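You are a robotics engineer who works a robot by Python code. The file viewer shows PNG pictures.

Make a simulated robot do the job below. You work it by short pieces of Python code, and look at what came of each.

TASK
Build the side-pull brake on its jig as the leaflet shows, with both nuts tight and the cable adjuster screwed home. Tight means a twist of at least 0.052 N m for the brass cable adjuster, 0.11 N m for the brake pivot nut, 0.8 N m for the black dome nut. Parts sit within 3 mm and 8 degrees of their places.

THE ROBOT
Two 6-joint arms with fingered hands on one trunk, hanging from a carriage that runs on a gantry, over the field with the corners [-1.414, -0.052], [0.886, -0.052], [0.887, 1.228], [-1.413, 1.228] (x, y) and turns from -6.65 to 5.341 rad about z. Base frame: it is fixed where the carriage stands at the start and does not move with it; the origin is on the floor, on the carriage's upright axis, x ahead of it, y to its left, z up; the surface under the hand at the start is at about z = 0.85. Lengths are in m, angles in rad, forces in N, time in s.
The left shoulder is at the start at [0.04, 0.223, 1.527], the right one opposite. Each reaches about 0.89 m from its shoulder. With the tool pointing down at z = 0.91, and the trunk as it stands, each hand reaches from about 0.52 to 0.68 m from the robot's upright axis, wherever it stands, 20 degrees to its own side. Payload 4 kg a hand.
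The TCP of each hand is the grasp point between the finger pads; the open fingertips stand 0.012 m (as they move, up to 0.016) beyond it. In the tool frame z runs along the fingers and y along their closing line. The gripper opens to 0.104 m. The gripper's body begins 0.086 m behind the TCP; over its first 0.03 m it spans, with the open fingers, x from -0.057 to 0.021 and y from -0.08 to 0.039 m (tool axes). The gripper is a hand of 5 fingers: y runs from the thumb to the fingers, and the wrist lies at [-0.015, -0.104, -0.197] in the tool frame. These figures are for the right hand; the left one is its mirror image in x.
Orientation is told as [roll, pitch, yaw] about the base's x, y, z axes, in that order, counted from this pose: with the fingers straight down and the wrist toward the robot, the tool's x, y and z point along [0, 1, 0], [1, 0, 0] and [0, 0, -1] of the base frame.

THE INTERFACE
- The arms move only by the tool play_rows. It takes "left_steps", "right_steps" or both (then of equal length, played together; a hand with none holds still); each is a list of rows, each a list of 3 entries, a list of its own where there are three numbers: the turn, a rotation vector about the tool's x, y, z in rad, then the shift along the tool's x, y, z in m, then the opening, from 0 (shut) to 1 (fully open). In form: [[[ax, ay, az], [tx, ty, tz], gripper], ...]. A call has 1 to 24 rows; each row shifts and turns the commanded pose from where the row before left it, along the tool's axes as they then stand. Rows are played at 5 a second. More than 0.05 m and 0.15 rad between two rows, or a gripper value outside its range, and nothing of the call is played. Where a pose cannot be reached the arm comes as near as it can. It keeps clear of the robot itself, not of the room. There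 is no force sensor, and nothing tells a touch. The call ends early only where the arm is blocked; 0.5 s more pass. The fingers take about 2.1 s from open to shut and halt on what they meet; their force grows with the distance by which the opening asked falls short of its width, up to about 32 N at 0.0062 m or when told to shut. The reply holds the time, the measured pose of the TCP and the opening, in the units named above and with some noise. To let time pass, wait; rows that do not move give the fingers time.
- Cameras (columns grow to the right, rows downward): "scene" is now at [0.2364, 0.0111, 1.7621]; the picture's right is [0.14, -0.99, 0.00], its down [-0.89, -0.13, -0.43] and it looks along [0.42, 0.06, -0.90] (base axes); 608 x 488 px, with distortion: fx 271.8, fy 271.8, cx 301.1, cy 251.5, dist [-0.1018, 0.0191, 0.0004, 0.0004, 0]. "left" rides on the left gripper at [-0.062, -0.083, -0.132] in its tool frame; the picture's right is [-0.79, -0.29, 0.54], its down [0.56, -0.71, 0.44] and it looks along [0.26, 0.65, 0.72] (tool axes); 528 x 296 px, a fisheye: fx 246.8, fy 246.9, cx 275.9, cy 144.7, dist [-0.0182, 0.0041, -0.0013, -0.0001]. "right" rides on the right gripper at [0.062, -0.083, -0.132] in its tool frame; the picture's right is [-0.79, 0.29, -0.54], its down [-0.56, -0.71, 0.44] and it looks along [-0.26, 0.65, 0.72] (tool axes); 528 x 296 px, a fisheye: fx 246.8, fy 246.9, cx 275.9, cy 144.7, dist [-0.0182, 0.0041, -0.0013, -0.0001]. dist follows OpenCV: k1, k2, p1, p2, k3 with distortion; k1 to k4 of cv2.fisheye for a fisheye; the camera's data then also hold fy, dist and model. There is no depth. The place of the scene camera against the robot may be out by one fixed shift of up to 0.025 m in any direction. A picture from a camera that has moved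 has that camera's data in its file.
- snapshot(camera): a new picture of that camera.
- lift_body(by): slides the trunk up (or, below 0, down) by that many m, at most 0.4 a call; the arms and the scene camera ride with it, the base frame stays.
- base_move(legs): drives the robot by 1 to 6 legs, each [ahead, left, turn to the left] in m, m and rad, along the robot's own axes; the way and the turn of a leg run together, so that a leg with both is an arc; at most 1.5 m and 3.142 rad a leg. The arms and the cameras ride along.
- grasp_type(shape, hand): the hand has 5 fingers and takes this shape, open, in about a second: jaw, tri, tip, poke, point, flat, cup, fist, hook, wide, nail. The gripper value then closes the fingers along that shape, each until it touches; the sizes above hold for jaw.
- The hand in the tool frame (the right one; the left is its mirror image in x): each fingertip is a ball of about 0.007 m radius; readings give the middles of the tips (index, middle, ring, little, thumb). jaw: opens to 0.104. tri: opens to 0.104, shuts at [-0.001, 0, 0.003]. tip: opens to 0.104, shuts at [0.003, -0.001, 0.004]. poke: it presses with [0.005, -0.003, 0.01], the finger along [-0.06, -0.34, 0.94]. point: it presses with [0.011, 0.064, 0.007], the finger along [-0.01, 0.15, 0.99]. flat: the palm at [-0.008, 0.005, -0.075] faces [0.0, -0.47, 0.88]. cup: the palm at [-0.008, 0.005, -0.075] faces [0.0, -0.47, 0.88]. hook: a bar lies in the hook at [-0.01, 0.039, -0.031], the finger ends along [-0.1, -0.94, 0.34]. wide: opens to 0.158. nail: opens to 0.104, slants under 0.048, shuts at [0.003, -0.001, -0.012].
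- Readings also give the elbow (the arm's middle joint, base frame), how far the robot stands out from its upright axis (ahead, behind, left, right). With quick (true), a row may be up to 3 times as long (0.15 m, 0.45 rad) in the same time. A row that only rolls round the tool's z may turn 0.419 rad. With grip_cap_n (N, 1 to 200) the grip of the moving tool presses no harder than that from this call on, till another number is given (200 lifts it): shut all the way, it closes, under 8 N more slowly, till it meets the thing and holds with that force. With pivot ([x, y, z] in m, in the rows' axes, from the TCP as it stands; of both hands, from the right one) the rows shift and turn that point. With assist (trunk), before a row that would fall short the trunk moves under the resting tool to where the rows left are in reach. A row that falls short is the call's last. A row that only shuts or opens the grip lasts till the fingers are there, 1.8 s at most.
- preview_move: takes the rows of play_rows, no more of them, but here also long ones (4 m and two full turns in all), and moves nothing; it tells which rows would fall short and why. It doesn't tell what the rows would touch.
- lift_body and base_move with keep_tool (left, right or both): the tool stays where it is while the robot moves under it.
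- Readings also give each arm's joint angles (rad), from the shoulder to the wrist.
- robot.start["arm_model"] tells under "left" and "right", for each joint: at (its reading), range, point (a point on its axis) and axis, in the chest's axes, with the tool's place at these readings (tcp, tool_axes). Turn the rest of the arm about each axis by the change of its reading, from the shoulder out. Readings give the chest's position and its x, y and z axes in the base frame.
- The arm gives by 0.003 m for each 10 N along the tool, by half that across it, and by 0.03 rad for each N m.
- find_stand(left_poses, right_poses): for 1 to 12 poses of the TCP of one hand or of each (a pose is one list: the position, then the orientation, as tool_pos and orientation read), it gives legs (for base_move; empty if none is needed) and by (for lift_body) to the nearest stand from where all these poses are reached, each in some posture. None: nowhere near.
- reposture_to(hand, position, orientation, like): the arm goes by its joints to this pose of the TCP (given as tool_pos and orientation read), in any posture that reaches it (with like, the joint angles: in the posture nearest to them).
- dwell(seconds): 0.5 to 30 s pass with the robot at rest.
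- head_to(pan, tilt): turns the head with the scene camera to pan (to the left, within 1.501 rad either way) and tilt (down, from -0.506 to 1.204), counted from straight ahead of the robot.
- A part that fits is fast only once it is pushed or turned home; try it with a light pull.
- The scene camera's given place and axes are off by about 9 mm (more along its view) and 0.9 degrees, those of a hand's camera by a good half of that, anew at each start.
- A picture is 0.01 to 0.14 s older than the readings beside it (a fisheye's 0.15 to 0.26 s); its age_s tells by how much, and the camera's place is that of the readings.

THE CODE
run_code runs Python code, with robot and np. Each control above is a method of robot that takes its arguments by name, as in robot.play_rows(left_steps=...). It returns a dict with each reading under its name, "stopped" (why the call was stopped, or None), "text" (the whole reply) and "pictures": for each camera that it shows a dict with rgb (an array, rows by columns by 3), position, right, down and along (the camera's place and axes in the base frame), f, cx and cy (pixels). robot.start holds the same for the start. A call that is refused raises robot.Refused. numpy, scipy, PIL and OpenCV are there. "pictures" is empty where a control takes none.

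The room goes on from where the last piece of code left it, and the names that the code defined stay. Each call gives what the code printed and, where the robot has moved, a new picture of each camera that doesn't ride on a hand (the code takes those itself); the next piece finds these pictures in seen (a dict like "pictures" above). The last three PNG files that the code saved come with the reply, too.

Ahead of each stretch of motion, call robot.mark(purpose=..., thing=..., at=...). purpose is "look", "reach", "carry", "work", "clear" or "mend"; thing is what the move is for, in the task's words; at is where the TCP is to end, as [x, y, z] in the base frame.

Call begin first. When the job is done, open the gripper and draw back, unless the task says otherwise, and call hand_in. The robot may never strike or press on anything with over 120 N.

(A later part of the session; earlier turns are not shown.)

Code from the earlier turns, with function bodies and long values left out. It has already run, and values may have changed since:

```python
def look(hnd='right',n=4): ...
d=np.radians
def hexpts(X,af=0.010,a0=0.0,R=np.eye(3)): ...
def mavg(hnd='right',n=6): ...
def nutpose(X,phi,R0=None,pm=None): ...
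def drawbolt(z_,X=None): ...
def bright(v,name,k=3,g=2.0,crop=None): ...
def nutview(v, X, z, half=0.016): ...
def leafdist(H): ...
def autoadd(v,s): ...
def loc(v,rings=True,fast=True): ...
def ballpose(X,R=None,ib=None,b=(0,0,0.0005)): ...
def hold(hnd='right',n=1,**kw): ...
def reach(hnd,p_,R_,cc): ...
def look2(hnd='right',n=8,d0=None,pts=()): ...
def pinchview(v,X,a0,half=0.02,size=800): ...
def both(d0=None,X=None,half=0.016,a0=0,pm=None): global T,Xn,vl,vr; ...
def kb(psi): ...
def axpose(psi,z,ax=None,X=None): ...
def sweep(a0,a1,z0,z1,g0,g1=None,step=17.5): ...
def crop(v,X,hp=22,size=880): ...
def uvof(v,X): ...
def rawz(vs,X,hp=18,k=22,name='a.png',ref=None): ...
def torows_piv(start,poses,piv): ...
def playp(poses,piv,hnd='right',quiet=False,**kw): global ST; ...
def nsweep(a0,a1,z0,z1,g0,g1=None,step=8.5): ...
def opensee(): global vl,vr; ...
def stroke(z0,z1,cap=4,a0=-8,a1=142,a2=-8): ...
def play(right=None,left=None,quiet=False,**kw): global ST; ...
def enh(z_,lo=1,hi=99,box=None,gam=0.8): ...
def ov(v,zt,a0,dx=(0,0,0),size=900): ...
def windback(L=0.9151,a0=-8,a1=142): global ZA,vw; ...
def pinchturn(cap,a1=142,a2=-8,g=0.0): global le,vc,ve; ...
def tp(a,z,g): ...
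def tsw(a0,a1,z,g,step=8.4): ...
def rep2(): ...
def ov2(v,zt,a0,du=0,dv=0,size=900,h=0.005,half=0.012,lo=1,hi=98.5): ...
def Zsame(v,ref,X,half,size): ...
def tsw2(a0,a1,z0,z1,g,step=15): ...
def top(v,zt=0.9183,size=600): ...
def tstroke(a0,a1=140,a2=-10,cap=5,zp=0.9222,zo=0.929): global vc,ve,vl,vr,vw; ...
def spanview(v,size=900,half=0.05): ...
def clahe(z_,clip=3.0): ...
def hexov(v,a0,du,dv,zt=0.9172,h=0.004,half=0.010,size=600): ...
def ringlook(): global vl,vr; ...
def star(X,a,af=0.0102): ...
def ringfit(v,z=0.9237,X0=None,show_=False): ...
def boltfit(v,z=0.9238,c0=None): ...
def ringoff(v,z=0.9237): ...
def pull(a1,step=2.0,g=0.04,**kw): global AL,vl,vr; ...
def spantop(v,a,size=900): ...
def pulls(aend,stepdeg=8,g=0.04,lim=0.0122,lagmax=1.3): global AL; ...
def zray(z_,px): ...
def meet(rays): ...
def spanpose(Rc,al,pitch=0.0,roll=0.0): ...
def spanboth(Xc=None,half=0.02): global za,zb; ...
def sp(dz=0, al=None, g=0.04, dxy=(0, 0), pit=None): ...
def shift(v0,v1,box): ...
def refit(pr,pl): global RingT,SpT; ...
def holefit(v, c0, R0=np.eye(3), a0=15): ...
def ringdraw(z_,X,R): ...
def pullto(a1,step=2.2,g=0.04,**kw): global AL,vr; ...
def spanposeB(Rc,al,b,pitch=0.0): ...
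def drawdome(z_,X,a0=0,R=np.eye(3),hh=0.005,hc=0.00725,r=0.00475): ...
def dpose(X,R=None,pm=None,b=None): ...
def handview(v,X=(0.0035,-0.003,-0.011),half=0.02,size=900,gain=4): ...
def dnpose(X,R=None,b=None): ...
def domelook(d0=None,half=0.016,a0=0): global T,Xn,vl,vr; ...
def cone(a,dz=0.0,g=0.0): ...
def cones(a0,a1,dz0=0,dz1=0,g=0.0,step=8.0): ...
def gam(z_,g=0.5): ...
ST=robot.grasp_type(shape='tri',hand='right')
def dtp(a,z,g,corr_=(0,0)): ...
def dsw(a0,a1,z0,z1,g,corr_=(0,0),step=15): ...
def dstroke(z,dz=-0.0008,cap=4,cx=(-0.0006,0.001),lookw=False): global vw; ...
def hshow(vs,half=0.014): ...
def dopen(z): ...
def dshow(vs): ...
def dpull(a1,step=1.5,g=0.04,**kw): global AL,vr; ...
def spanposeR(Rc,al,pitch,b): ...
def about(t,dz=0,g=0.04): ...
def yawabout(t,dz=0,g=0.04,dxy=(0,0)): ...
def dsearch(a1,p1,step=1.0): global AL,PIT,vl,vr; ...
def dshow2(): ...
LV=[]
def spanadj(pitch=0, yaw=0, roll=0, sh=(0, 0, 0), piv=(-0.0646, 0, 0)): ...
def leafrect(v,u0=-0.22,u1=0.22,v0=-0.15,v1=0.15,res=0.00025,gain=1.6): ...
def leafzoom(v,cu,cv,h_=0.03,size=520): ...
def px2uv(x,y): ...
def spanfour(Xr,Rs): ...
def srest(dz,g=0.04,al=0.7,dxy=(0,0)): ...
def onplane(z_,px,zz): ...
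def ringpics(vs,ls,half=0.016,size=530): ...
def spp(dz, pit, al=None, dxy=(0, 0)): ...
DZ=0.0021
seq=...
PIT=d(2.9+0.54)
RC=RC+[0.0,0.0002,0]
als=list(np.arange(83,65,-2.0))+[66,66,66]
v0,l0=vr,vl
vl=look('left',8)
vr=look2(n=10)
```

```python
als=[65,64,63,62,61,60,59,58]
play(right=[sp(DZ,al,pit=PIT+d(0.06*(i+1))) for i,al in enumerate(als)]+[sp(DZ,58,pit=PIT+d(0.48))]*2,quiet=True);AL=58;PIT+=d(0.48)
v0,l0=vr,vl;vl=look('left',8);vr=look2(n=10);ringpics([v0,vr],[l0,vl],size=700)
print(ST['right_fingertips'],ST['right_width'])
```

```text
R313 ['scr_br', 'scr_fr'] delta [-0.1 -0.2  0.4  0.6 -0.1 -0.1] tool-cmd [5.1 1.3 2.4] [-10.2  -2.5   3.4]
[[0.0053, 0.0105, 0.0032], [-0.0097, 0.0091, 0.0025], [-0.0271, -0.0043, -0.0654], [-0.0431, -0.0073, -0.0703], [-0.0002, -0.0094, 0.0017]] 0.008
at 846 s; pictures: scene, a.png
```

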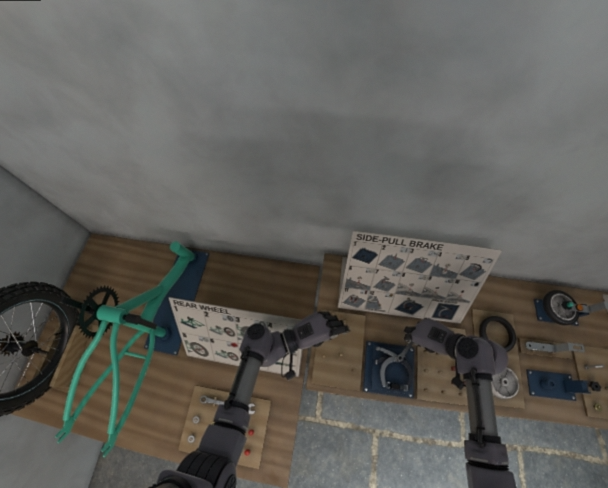

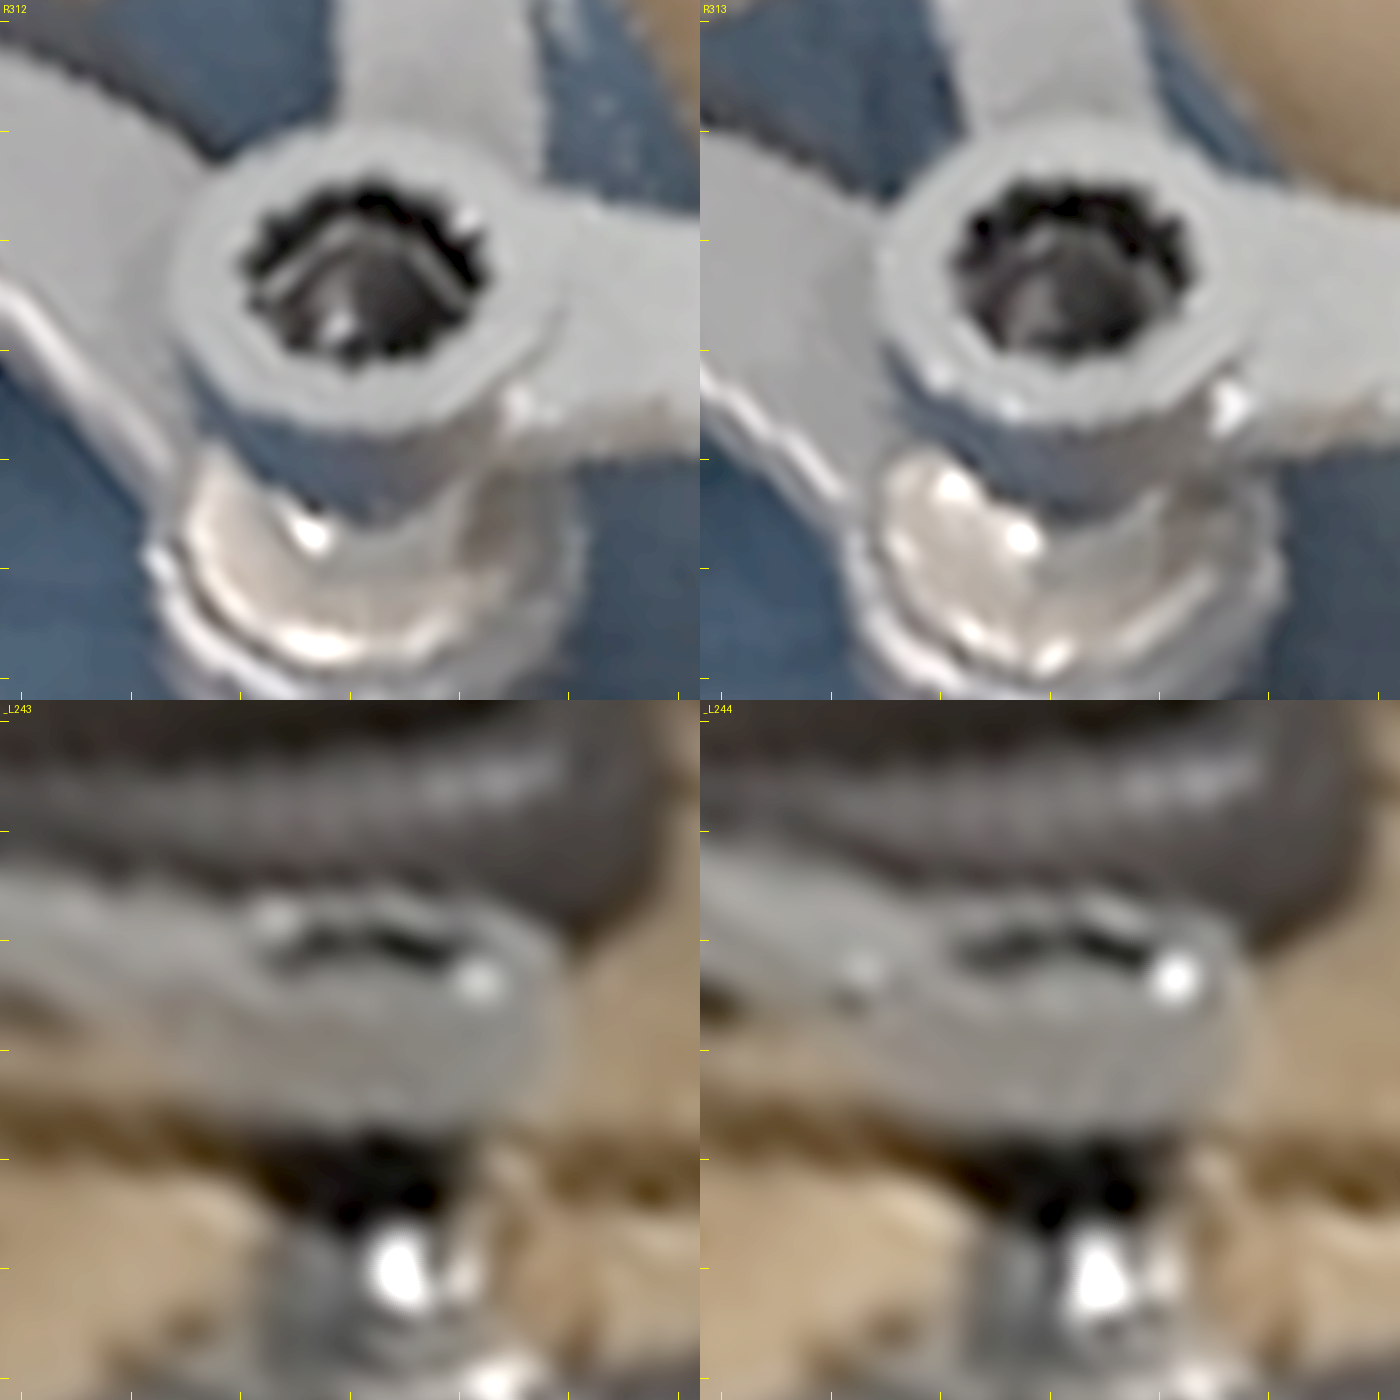

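```python
u_=np.array([np.cos(d(56)),np.sin(d(56))]);t_=np.array([-u_[1],u_[0]]);sh=0.0006*u_+0.0002*t_
als=[57.5,57,56,55,54,53,52]
play(right=[sp(DZ,al,dxy=sh*min(1,(i+1)/3),pit=PIT+d(0.05*(i+1))) for i,al in enumerate(als)]+[sp(DZ,52,dxy=sh,pit=PIT+d(0.35))]*2,quiet=True);AL=52;PIT+=d(0.35);RC=RC+np.r_[sh,0]
v0,l0=vr,vl;vl=look('left',8);vr=look2(n=10);ringpics([v0,vr],[l0,vl],size=700)
print(ST['right_fingertips'],ST['right_width'])
```

```text
R314 ['scr_br', 'scr_fr'] delta [ 0.4 -0.2  0.2  0.5  0.6 -0.7] tool-cmd [4.5 1.7 2.3] [-2.2  1.   7.1]
[[0.0053, 0.0105, 0.0032], [-0.0097, 0.0091, 0.0025], [-0.0271, -0.0043, -0.0654], [-0.0431, -0.0073, -0.0703], [-0.0002, -0.0094, 0.0017]] 0.008
at 848 s; pictures: scene, a.png
```

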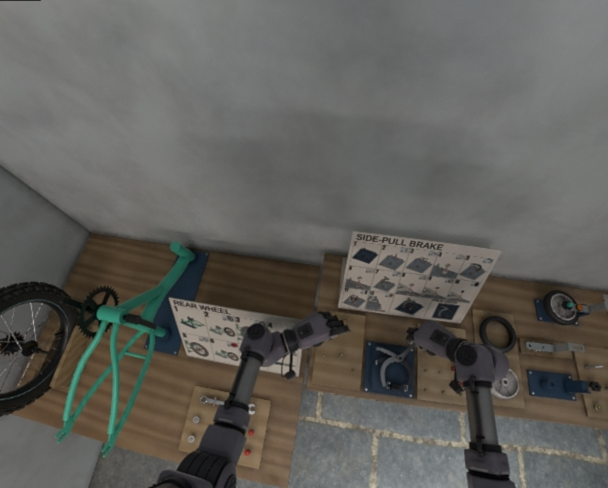

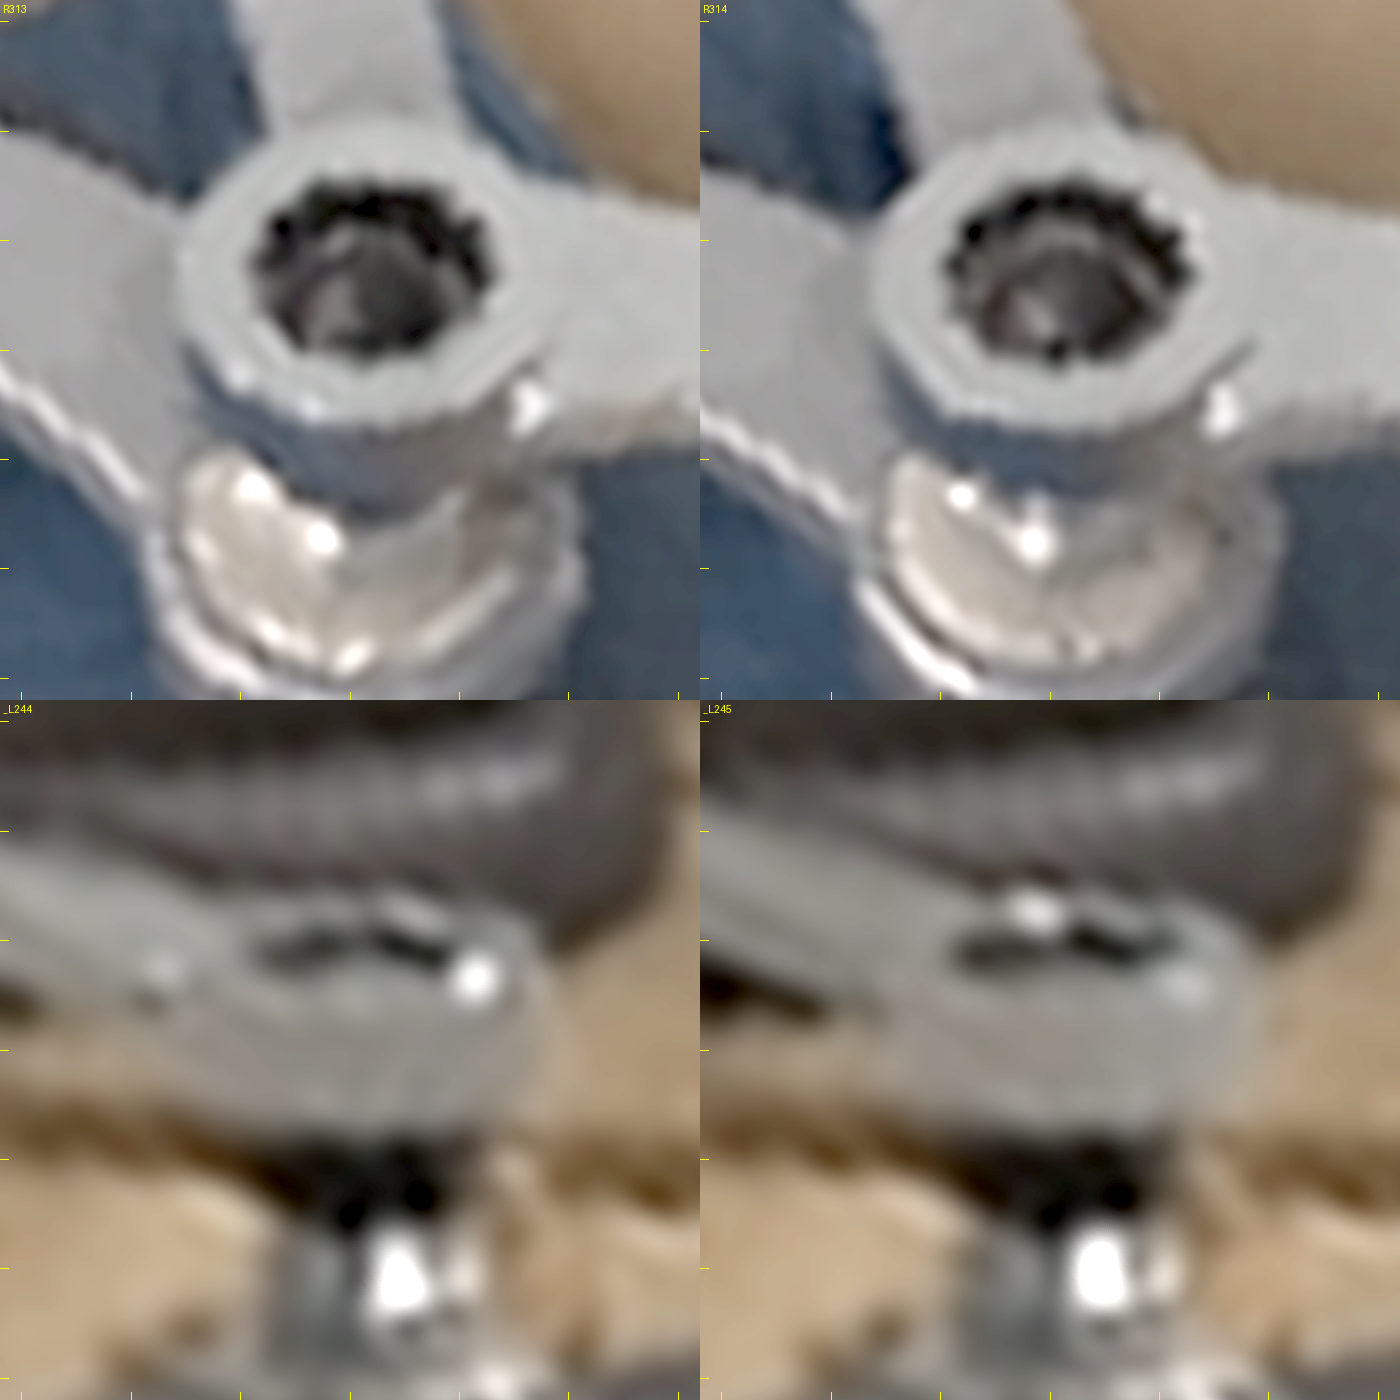

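```python
def dspiral(a0,n=22,r0=0.0003,r1=0.0008,amp=3,dp=0.5,ph=0.0):
    global AL,PIT,vr,vl
    poses=[]
    for i in range(n):
        f=i/(n-1);r_=r0+(r1-r0)*f;a=ph+2*np.pi*i/7.0
        poses.append(sp(DZ,a0+amp*np.sin(2*np.pi*i/9.0-1.2),dxy=(r_*np.cos(a),r_*np.sin(a)),pit=PIT+d(dp*f)))
    PIT+=d(dp);AL=a0;poses+=[sp(DZ)]*2
    play(right=poses,quiet=True)
    v0,l0=vr,vl;vl=look('left',8);vr=look2(n=10);ringpics([v0,vr],[l0,vl],size=700)
    print(ST['right_fingertips'],ST['right_width'])
dspiral(58)
```

```text
R315 ['scr_br', 'scr_fr'] delta [ 0.3 -0.2  0.6  0.4  0.7 -0.2] tool-cmd [4.1 1.9 2.2] [-5.1  2.6  3.1]
[[0.0072, 0.0124, 0.0041], [-0.0103, 0.0095, 0.0034], [-0.0271, -0.0043, -0.0654], [-0.0431, -0.0073, -0.0703], [-0.0002, -0.0094, 0.0017]] 0.0072
at 853 s; pictures: scene, a.png
```

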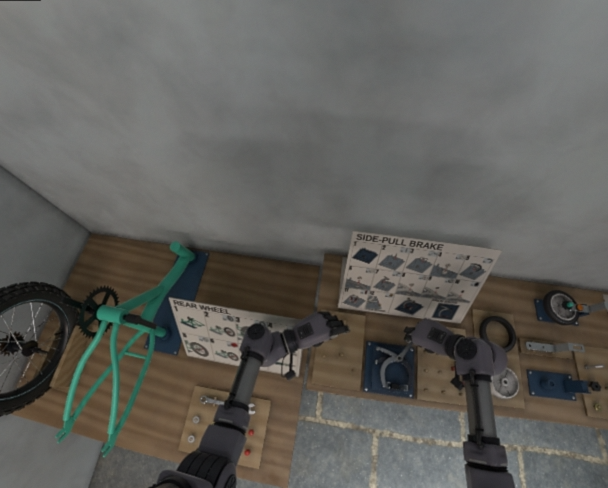

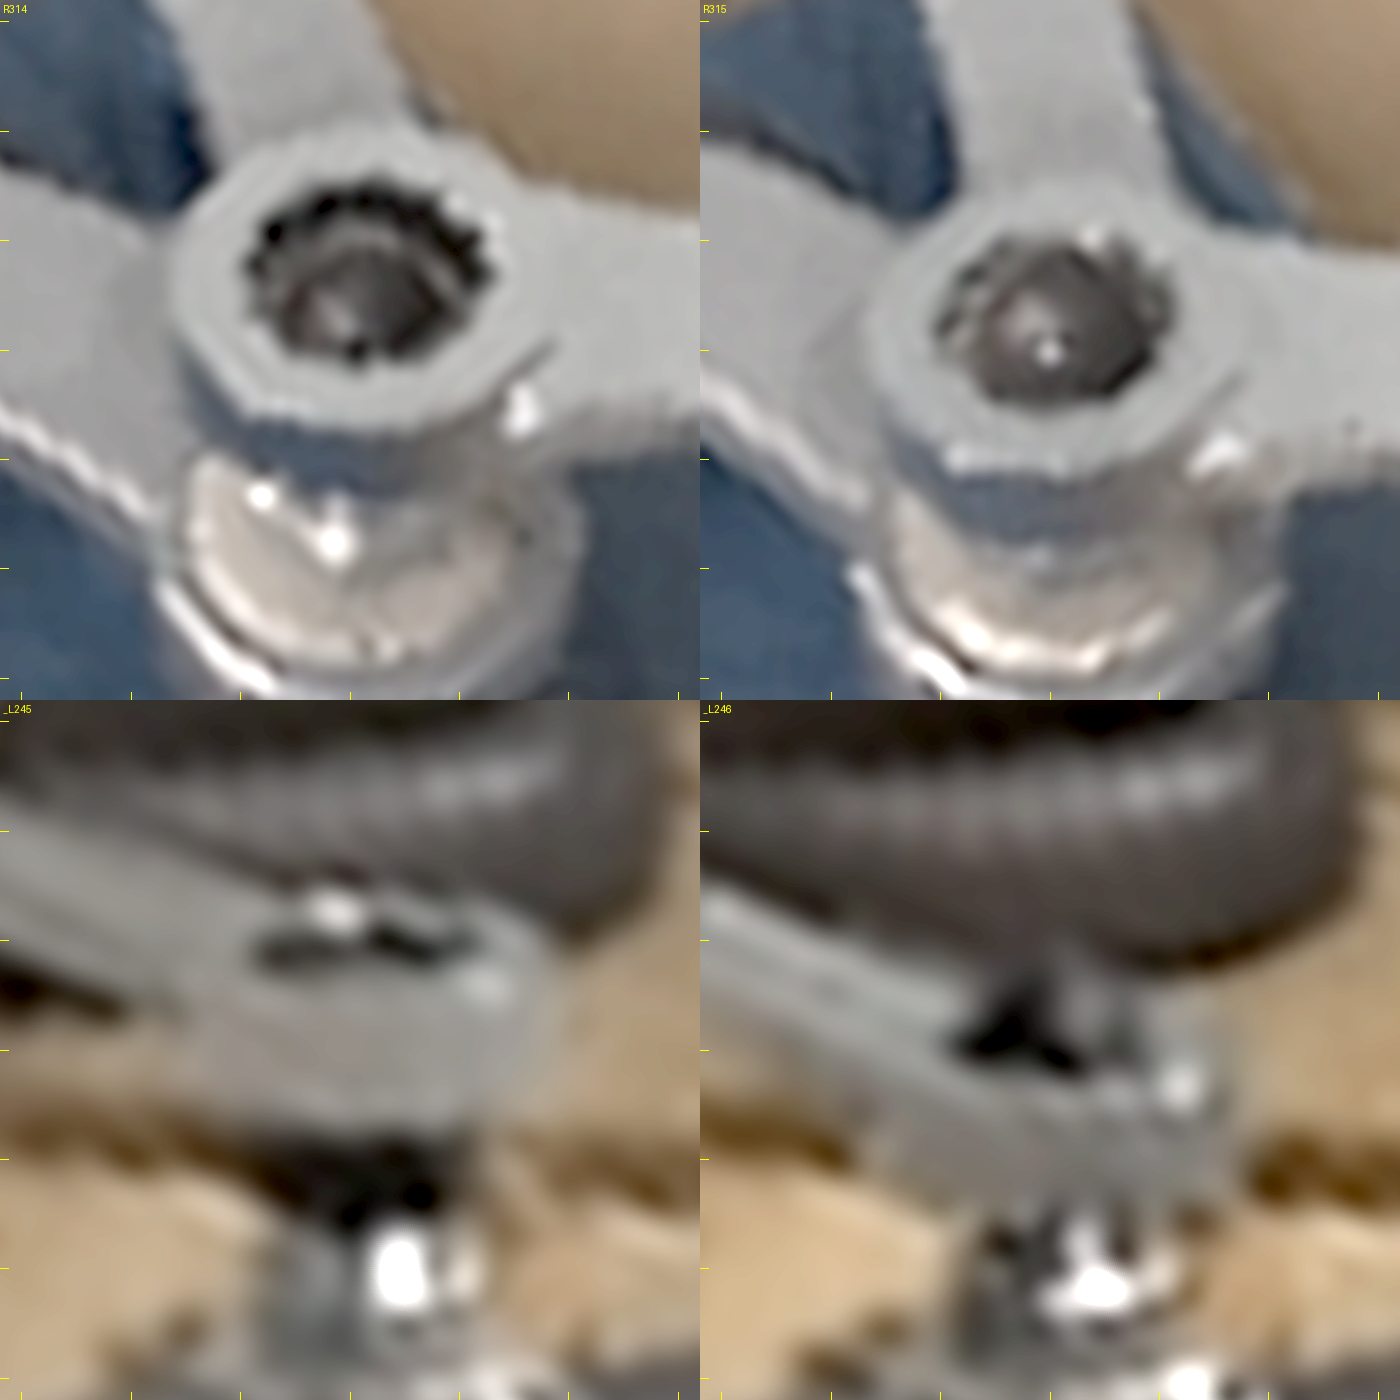

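```python
play(right=[sp(DZ,pit=PIT-d(x)) for x in (0.5,1.0,1.5,1.5,1.5)],quiet=True);PIT-=d(1.5)
v0,l0=vr,vl;vl=look('left',8);vr=look2(n=10);ringpics([v0,vr],[l0,vl],size=700)
print(ST['right_fingertips'],ST['right_width'],np.degrees(PIT),mavg(n=8))
```

```text
R316 ['scr_br', 'scr_fr'] delta [ 0.3  0.7  0.2 -1.5  0.6 -0.3] tool-cmd [4.6 0.9 1.5] [-8.9  3.2  2.7]
[[0.0072, 0.0124, 0.0041], [-0.0103, 0.0095, 0.0034], [-0.0271, -0.0043, -0.0654], [-0.0431, -0.0073, -0.0703], [-0.0002, -0.0094, 0.0017]] 0.0072 3.269999999999999 (array([6.2221, 0.251 , 1.8186]), array([-9.1752,  2.5177,  2.4099]))
at 854 s; pictures: scene, a.png
```

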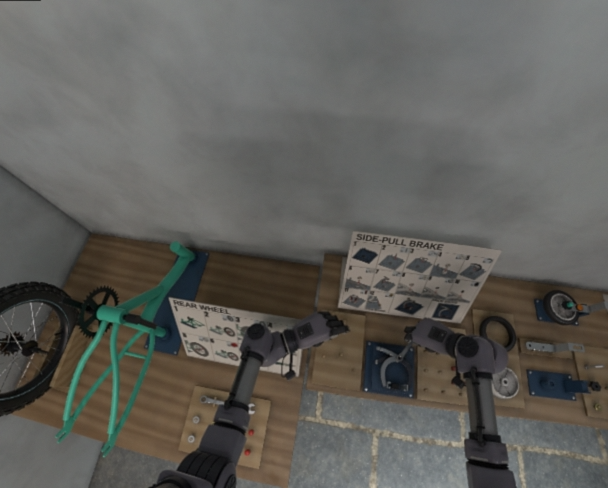

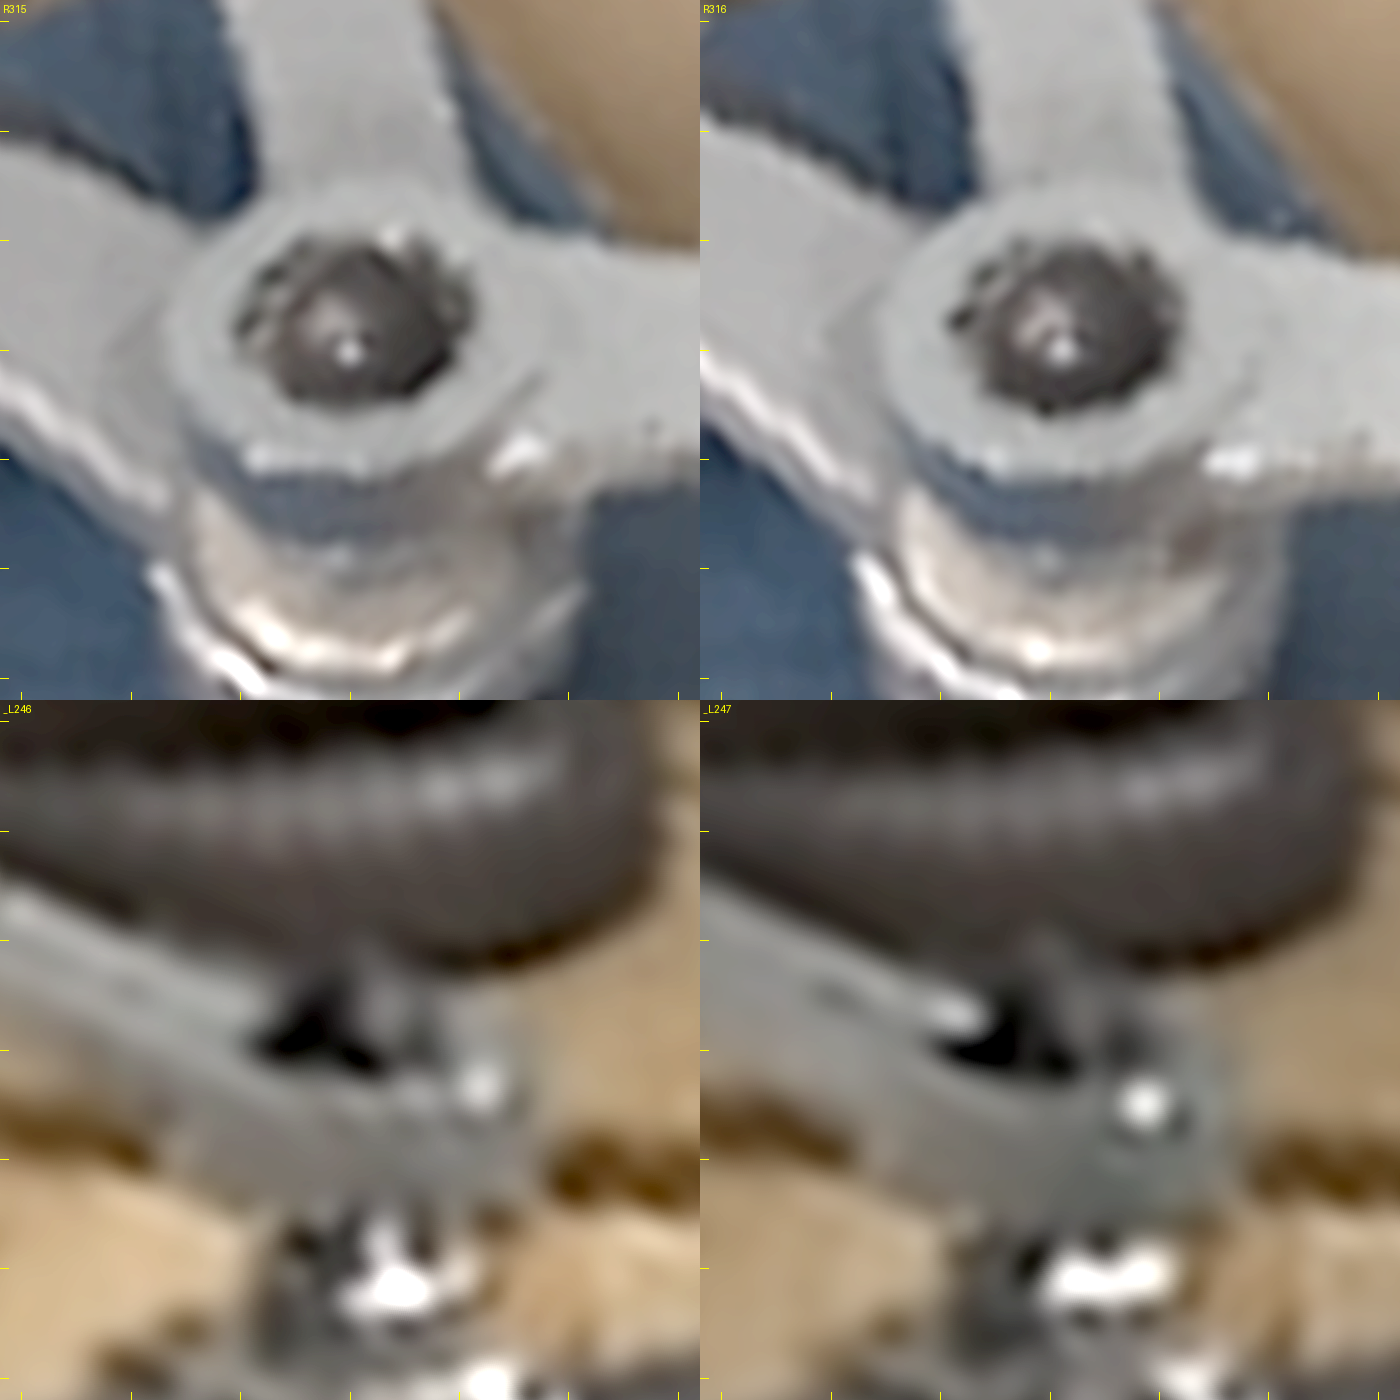

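```python
u_=np.array([np.cos(d(58)),np.sin(d(58))]);sh=0.0007*u_
play(right=[sp(DZ+(0.0008-DZ)*f,dxy=sh*f,pit=PIT+(d(0.6)-PIT)*f) for f in (0.25,0.5,0.75,1,1,1)],quiet=True);PIT=d(0.6);DZ=0.0008;RC=RC+np.r_[sh,0]
v0,l0=vr,vl;vl=look('left',8);vr=look2(n=10);ringpics([v0,vr],[l0,vl],size=700)
print(ST['right_fingertips'],ST['right_width'],np.degrees(PIT),mavg(n=8))
```

```text
R317 ['scr_br', 'scr_fr'] delta [ 0.3 -0.2  0.4  0.4  0.7  0.2] tool-cmd [4.  1.5 2.5] [-7.8  1.2  3.4]
[[0.0072, 0.0124, 0.0041], [-0.0103, 0.0095, 0.0034], [-0.0271, -0.0043, -0.0654], [-0.0431, -0.0073, -0.0703], [-0.0002, -0.0094, 0.0017]] 0.0071 0.6 (array([3.5135, 0.7824, 2.3705]), array([-8.139 ,  1.3969,  3.0542]))
at 855 s; pictures: scene, a.png
```

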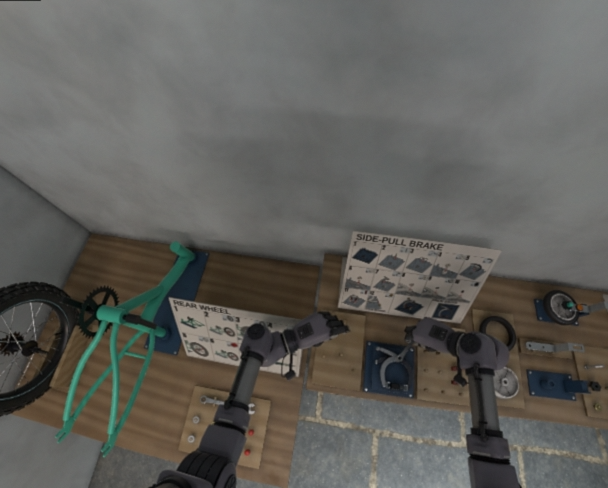

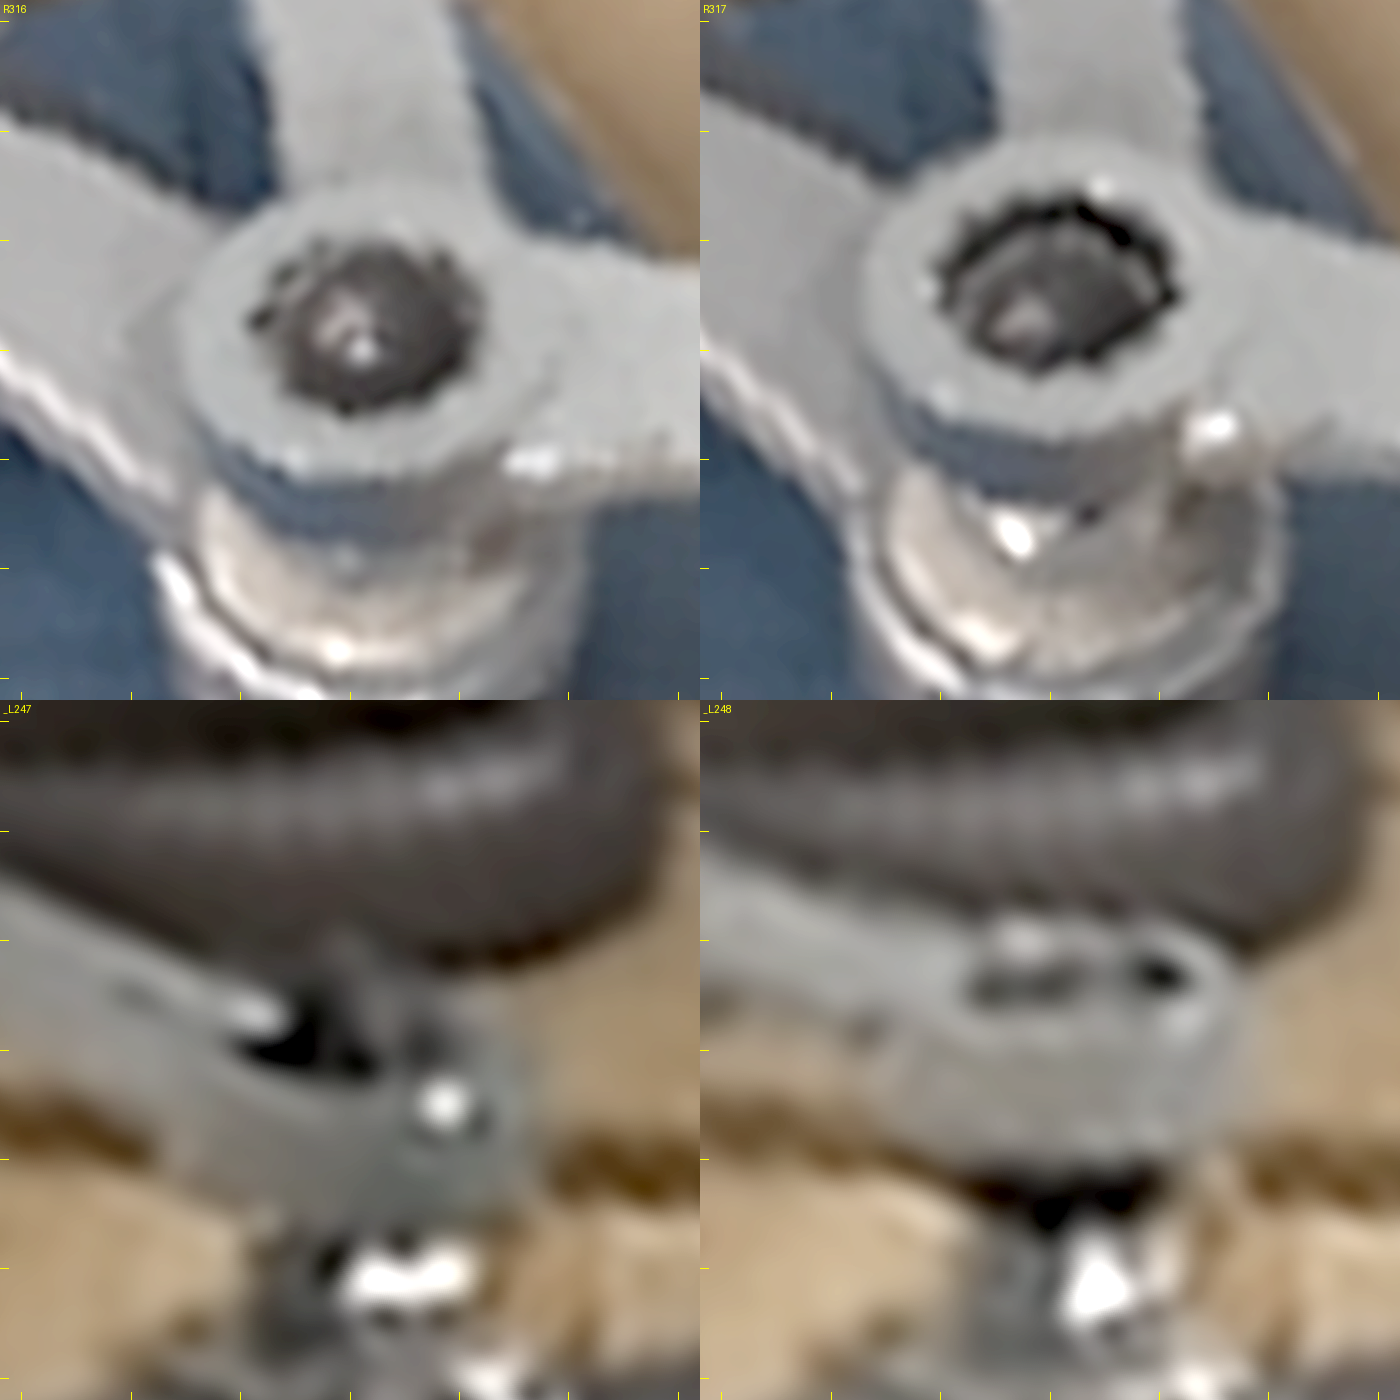

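```python
play(right=[sp(DZ+(0.0001-DZ)*f,pit=PIT+(d(1.3)-PIT)*f) for f in (0.33,0.66,1,1,1)],quiet=True);PIT=d(1.3);DZ=0.0001
v0,l0=vr,vl;vl=look('left',8);vr=look2(n=10);ringpics([v0,vr],[l0,vl],size=700)
print(ST['right_fingertips'],ST['right_width'],np.degrees(PIT),mavg(n=8))
```

```text
R318 ['scr_br', 'scr_fr'] delta [ 0.1  0.   0.2  0.   0.2 -0.2] tool-cmd [4.5 1.7 2. ] [-5.9  1.3  4.2]
[[0.0072, 0.0124, 0.0041], [-0.0103, 0.0095, 0.0034], [-0.0271, -0.0043, -0.0654], [-0.0431, -0.0073, -0.0703], [-0.0002, -0.0094, 0.0017]] 0.0071 1.3 (array([4.4693, 1.5315, 2.2199]), array([-5.9448,  1.2486,  3.9975]))
at 856 s; pictures: scene, a.png
```

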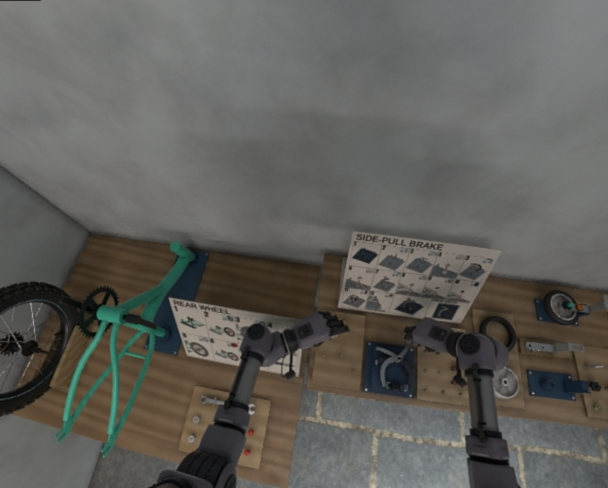

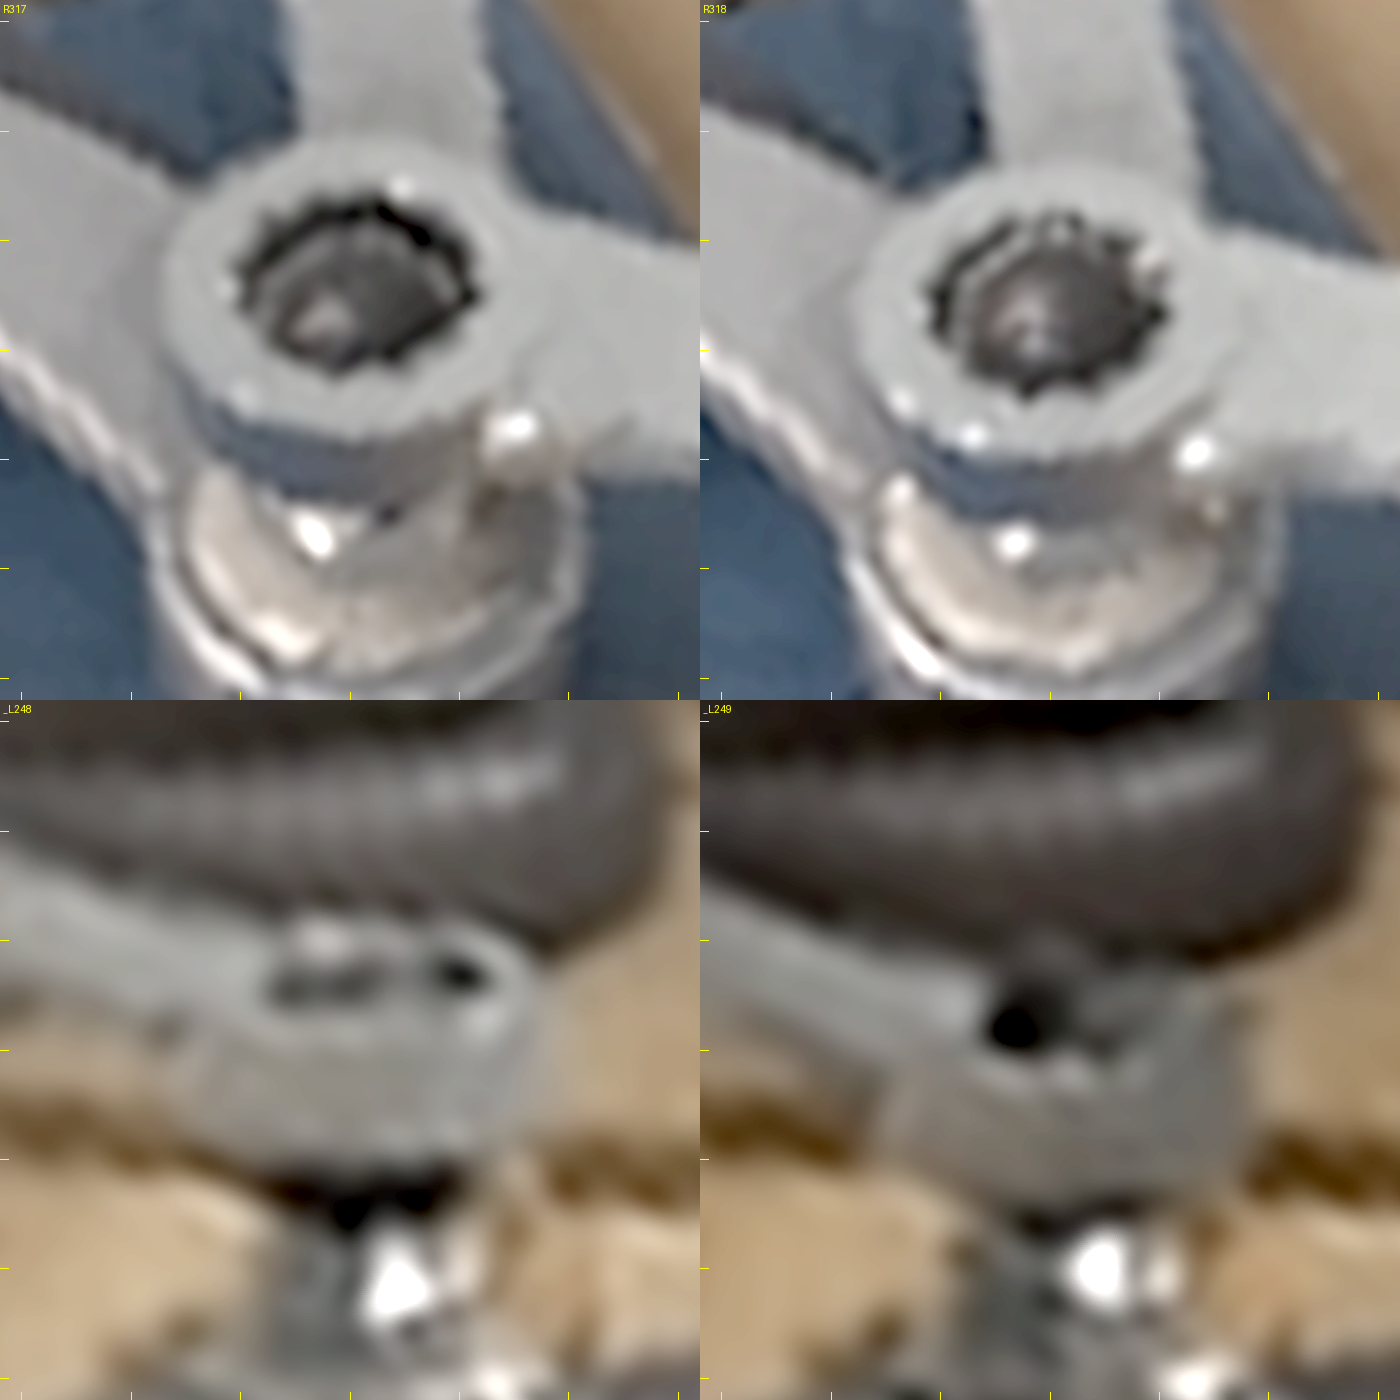

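```python
RC=RC+[0,0,DZ];DZ=0
def dstep(al,step=2.0,dzr=-0.000012):
    global RC,vl
    RC=RC+[0,0,dzr*(AL-al)]
    r=dpull(al,step=step);vl=look('left',6);LV.append(vl);return r[0]
PH=[];LV=[];l0_=dstep(58)
for al in (52,46,40):
    lg=dstep(al)
    if lg-l0_>2.2:break
ringpics([v for a,v in PH],LV,size=400)
```

```text
R319 ['scr_br', 'scr_fr'] delta [ 0.1  0.   0.2  0.   0.2 -0.2] tool-cmd [4.5 1.7 2. ] [-5.9  1.3  4.2]
   al 58.0 lag 0.19 (read 0.25) radial 1.83 z 2.0 yaw 4.2 (read 4.0) tips y [12.4  9.5 -9.4] z [4.1 3.4 1.7] w 0.0071
R320 ['scr_br', 'scr_fr'] delta [ 0.7 -0.1 -0.1  0.1  1.3 -0.2] tool-cmd [4.9 1.2 2.7] [-5.2  0.2  8. ]
   al 52.0 lag 0.38 (read 1.15) radial 1.59 z 2.7 yaw 8.0 (read 8.1) tips y [11.   8.2 -9.4] z [4.5 2.9 1.7] w 0.0071
R321 ['scr_br', 'scr_fr'] delta [-0.5 -0.2  1.7  0.5 -0.9 -1. ] tool-cmd [5.6 0.1 2. ] [-3.3 -3.6 10.2]
   al 46.0 lag 1.34 (read 0.18) radial 1.17 z 2.0 yaw 10.2 (read 8.4) tips y [11.   8.5 -9.4] z [4.5 2.4 1.7] w 0.0071
R322 ['scr_br', 'scr_fr'] delta [-0.1 -0.1  0.9  0.2 -0.2 -0.3] tool-cmd [5.5 0.7 1.7] [-0.4 -5.8  7.2]
   al 40.0 lag 0.50 (read 0.16) radial 1.52 z 1.7 yaw 7.2 (read 6.2) tips y [11.   8.5 -9.4] z [4.5 2.4 1.7] w 0.0071
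at 859 s; pictures: scene, a.png
```

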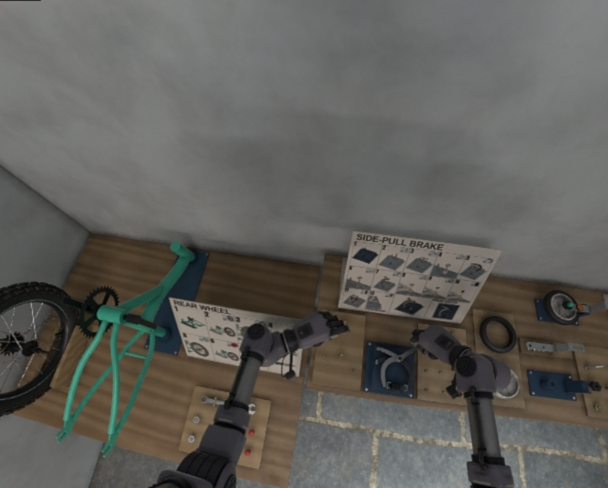

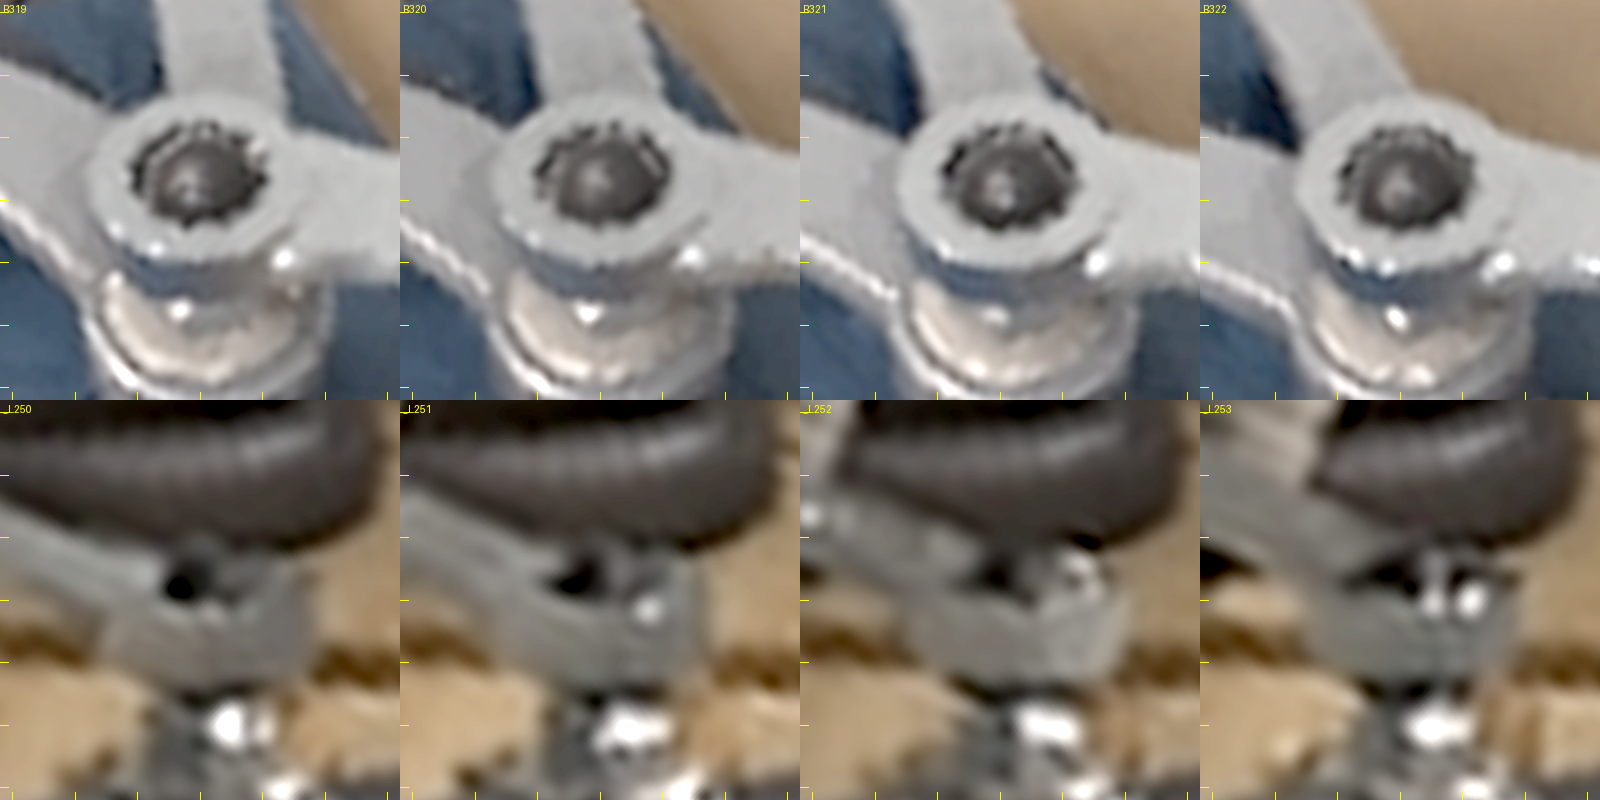

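```python
PH=[];LV=[]
for al in (30,20,10,0):
    lg=dstep(al,step=2.5)
    if lg>2.0:break
ringpics([v for a,v in PH],LV,size=400)
```

```text
R323 ['scr_br', 'scr_fr'] delta [-0.7  0.4  2.3 -0.9 -1.5 -0.2] tool-cmd [ 6.6 -1.3  1.9] [-10.5  -5.8   3.4]
   al 30.0 lag 2.23 (read 1.20) radial 1.51 z 1.9 yaw 3.4 (read 1.2) tips y [12.4 10.  -9.4] z [4.  2.8 1.7] w 0.0071
R324 ['scr_br', 'scr_fl'] delta [-0.3 -0.3  0.6  1.  -0.5 -0.4] tool-cmd [ 6.9 -1.9  1.6] [ -8.5 -11.5   4.4]
   al 20.0 lag 2.20 (read 1.35) radial 2.09 z 1.6 yaw 4.4 (read 3.8) tips y [12.   9.5 -8. ] z [3.7 3.9 1.9] w 0.0075
R325 ['scr_br', 'scr_fl'] delta [-0.7  0.5  0.4 -0.4 -1.6 -1.6] tool-cmd [ 7.  -2.3  2.1] [-5.1 -8.6  5. ]
   al 10.0 lag 1.84 (read 0.24) radial 2.81 z 2.1 yaw 5.0 (read 4.6) tips y [12.   9.5 -8. ] z [3.7 3.9 1.9] w 0.0075
R326 ['scr_bl', 'scr_fl'] delta [ 0.8  0.6 -2.8 -1.1 -0.6 -0.2] tool-cmd [ 5.1 -0.9  2.2] [-11.2  -3.   -5.1]
   al 0.0 lag -0.46 (read -0.86) radial 1.37 z 2.2 yaw -5.1 (read -2.3) tips y [11.8  8.7 -9.2] z [2.7 3.7 1.7] w 0.0084
at 865 s; pictures: scene, a.png
```

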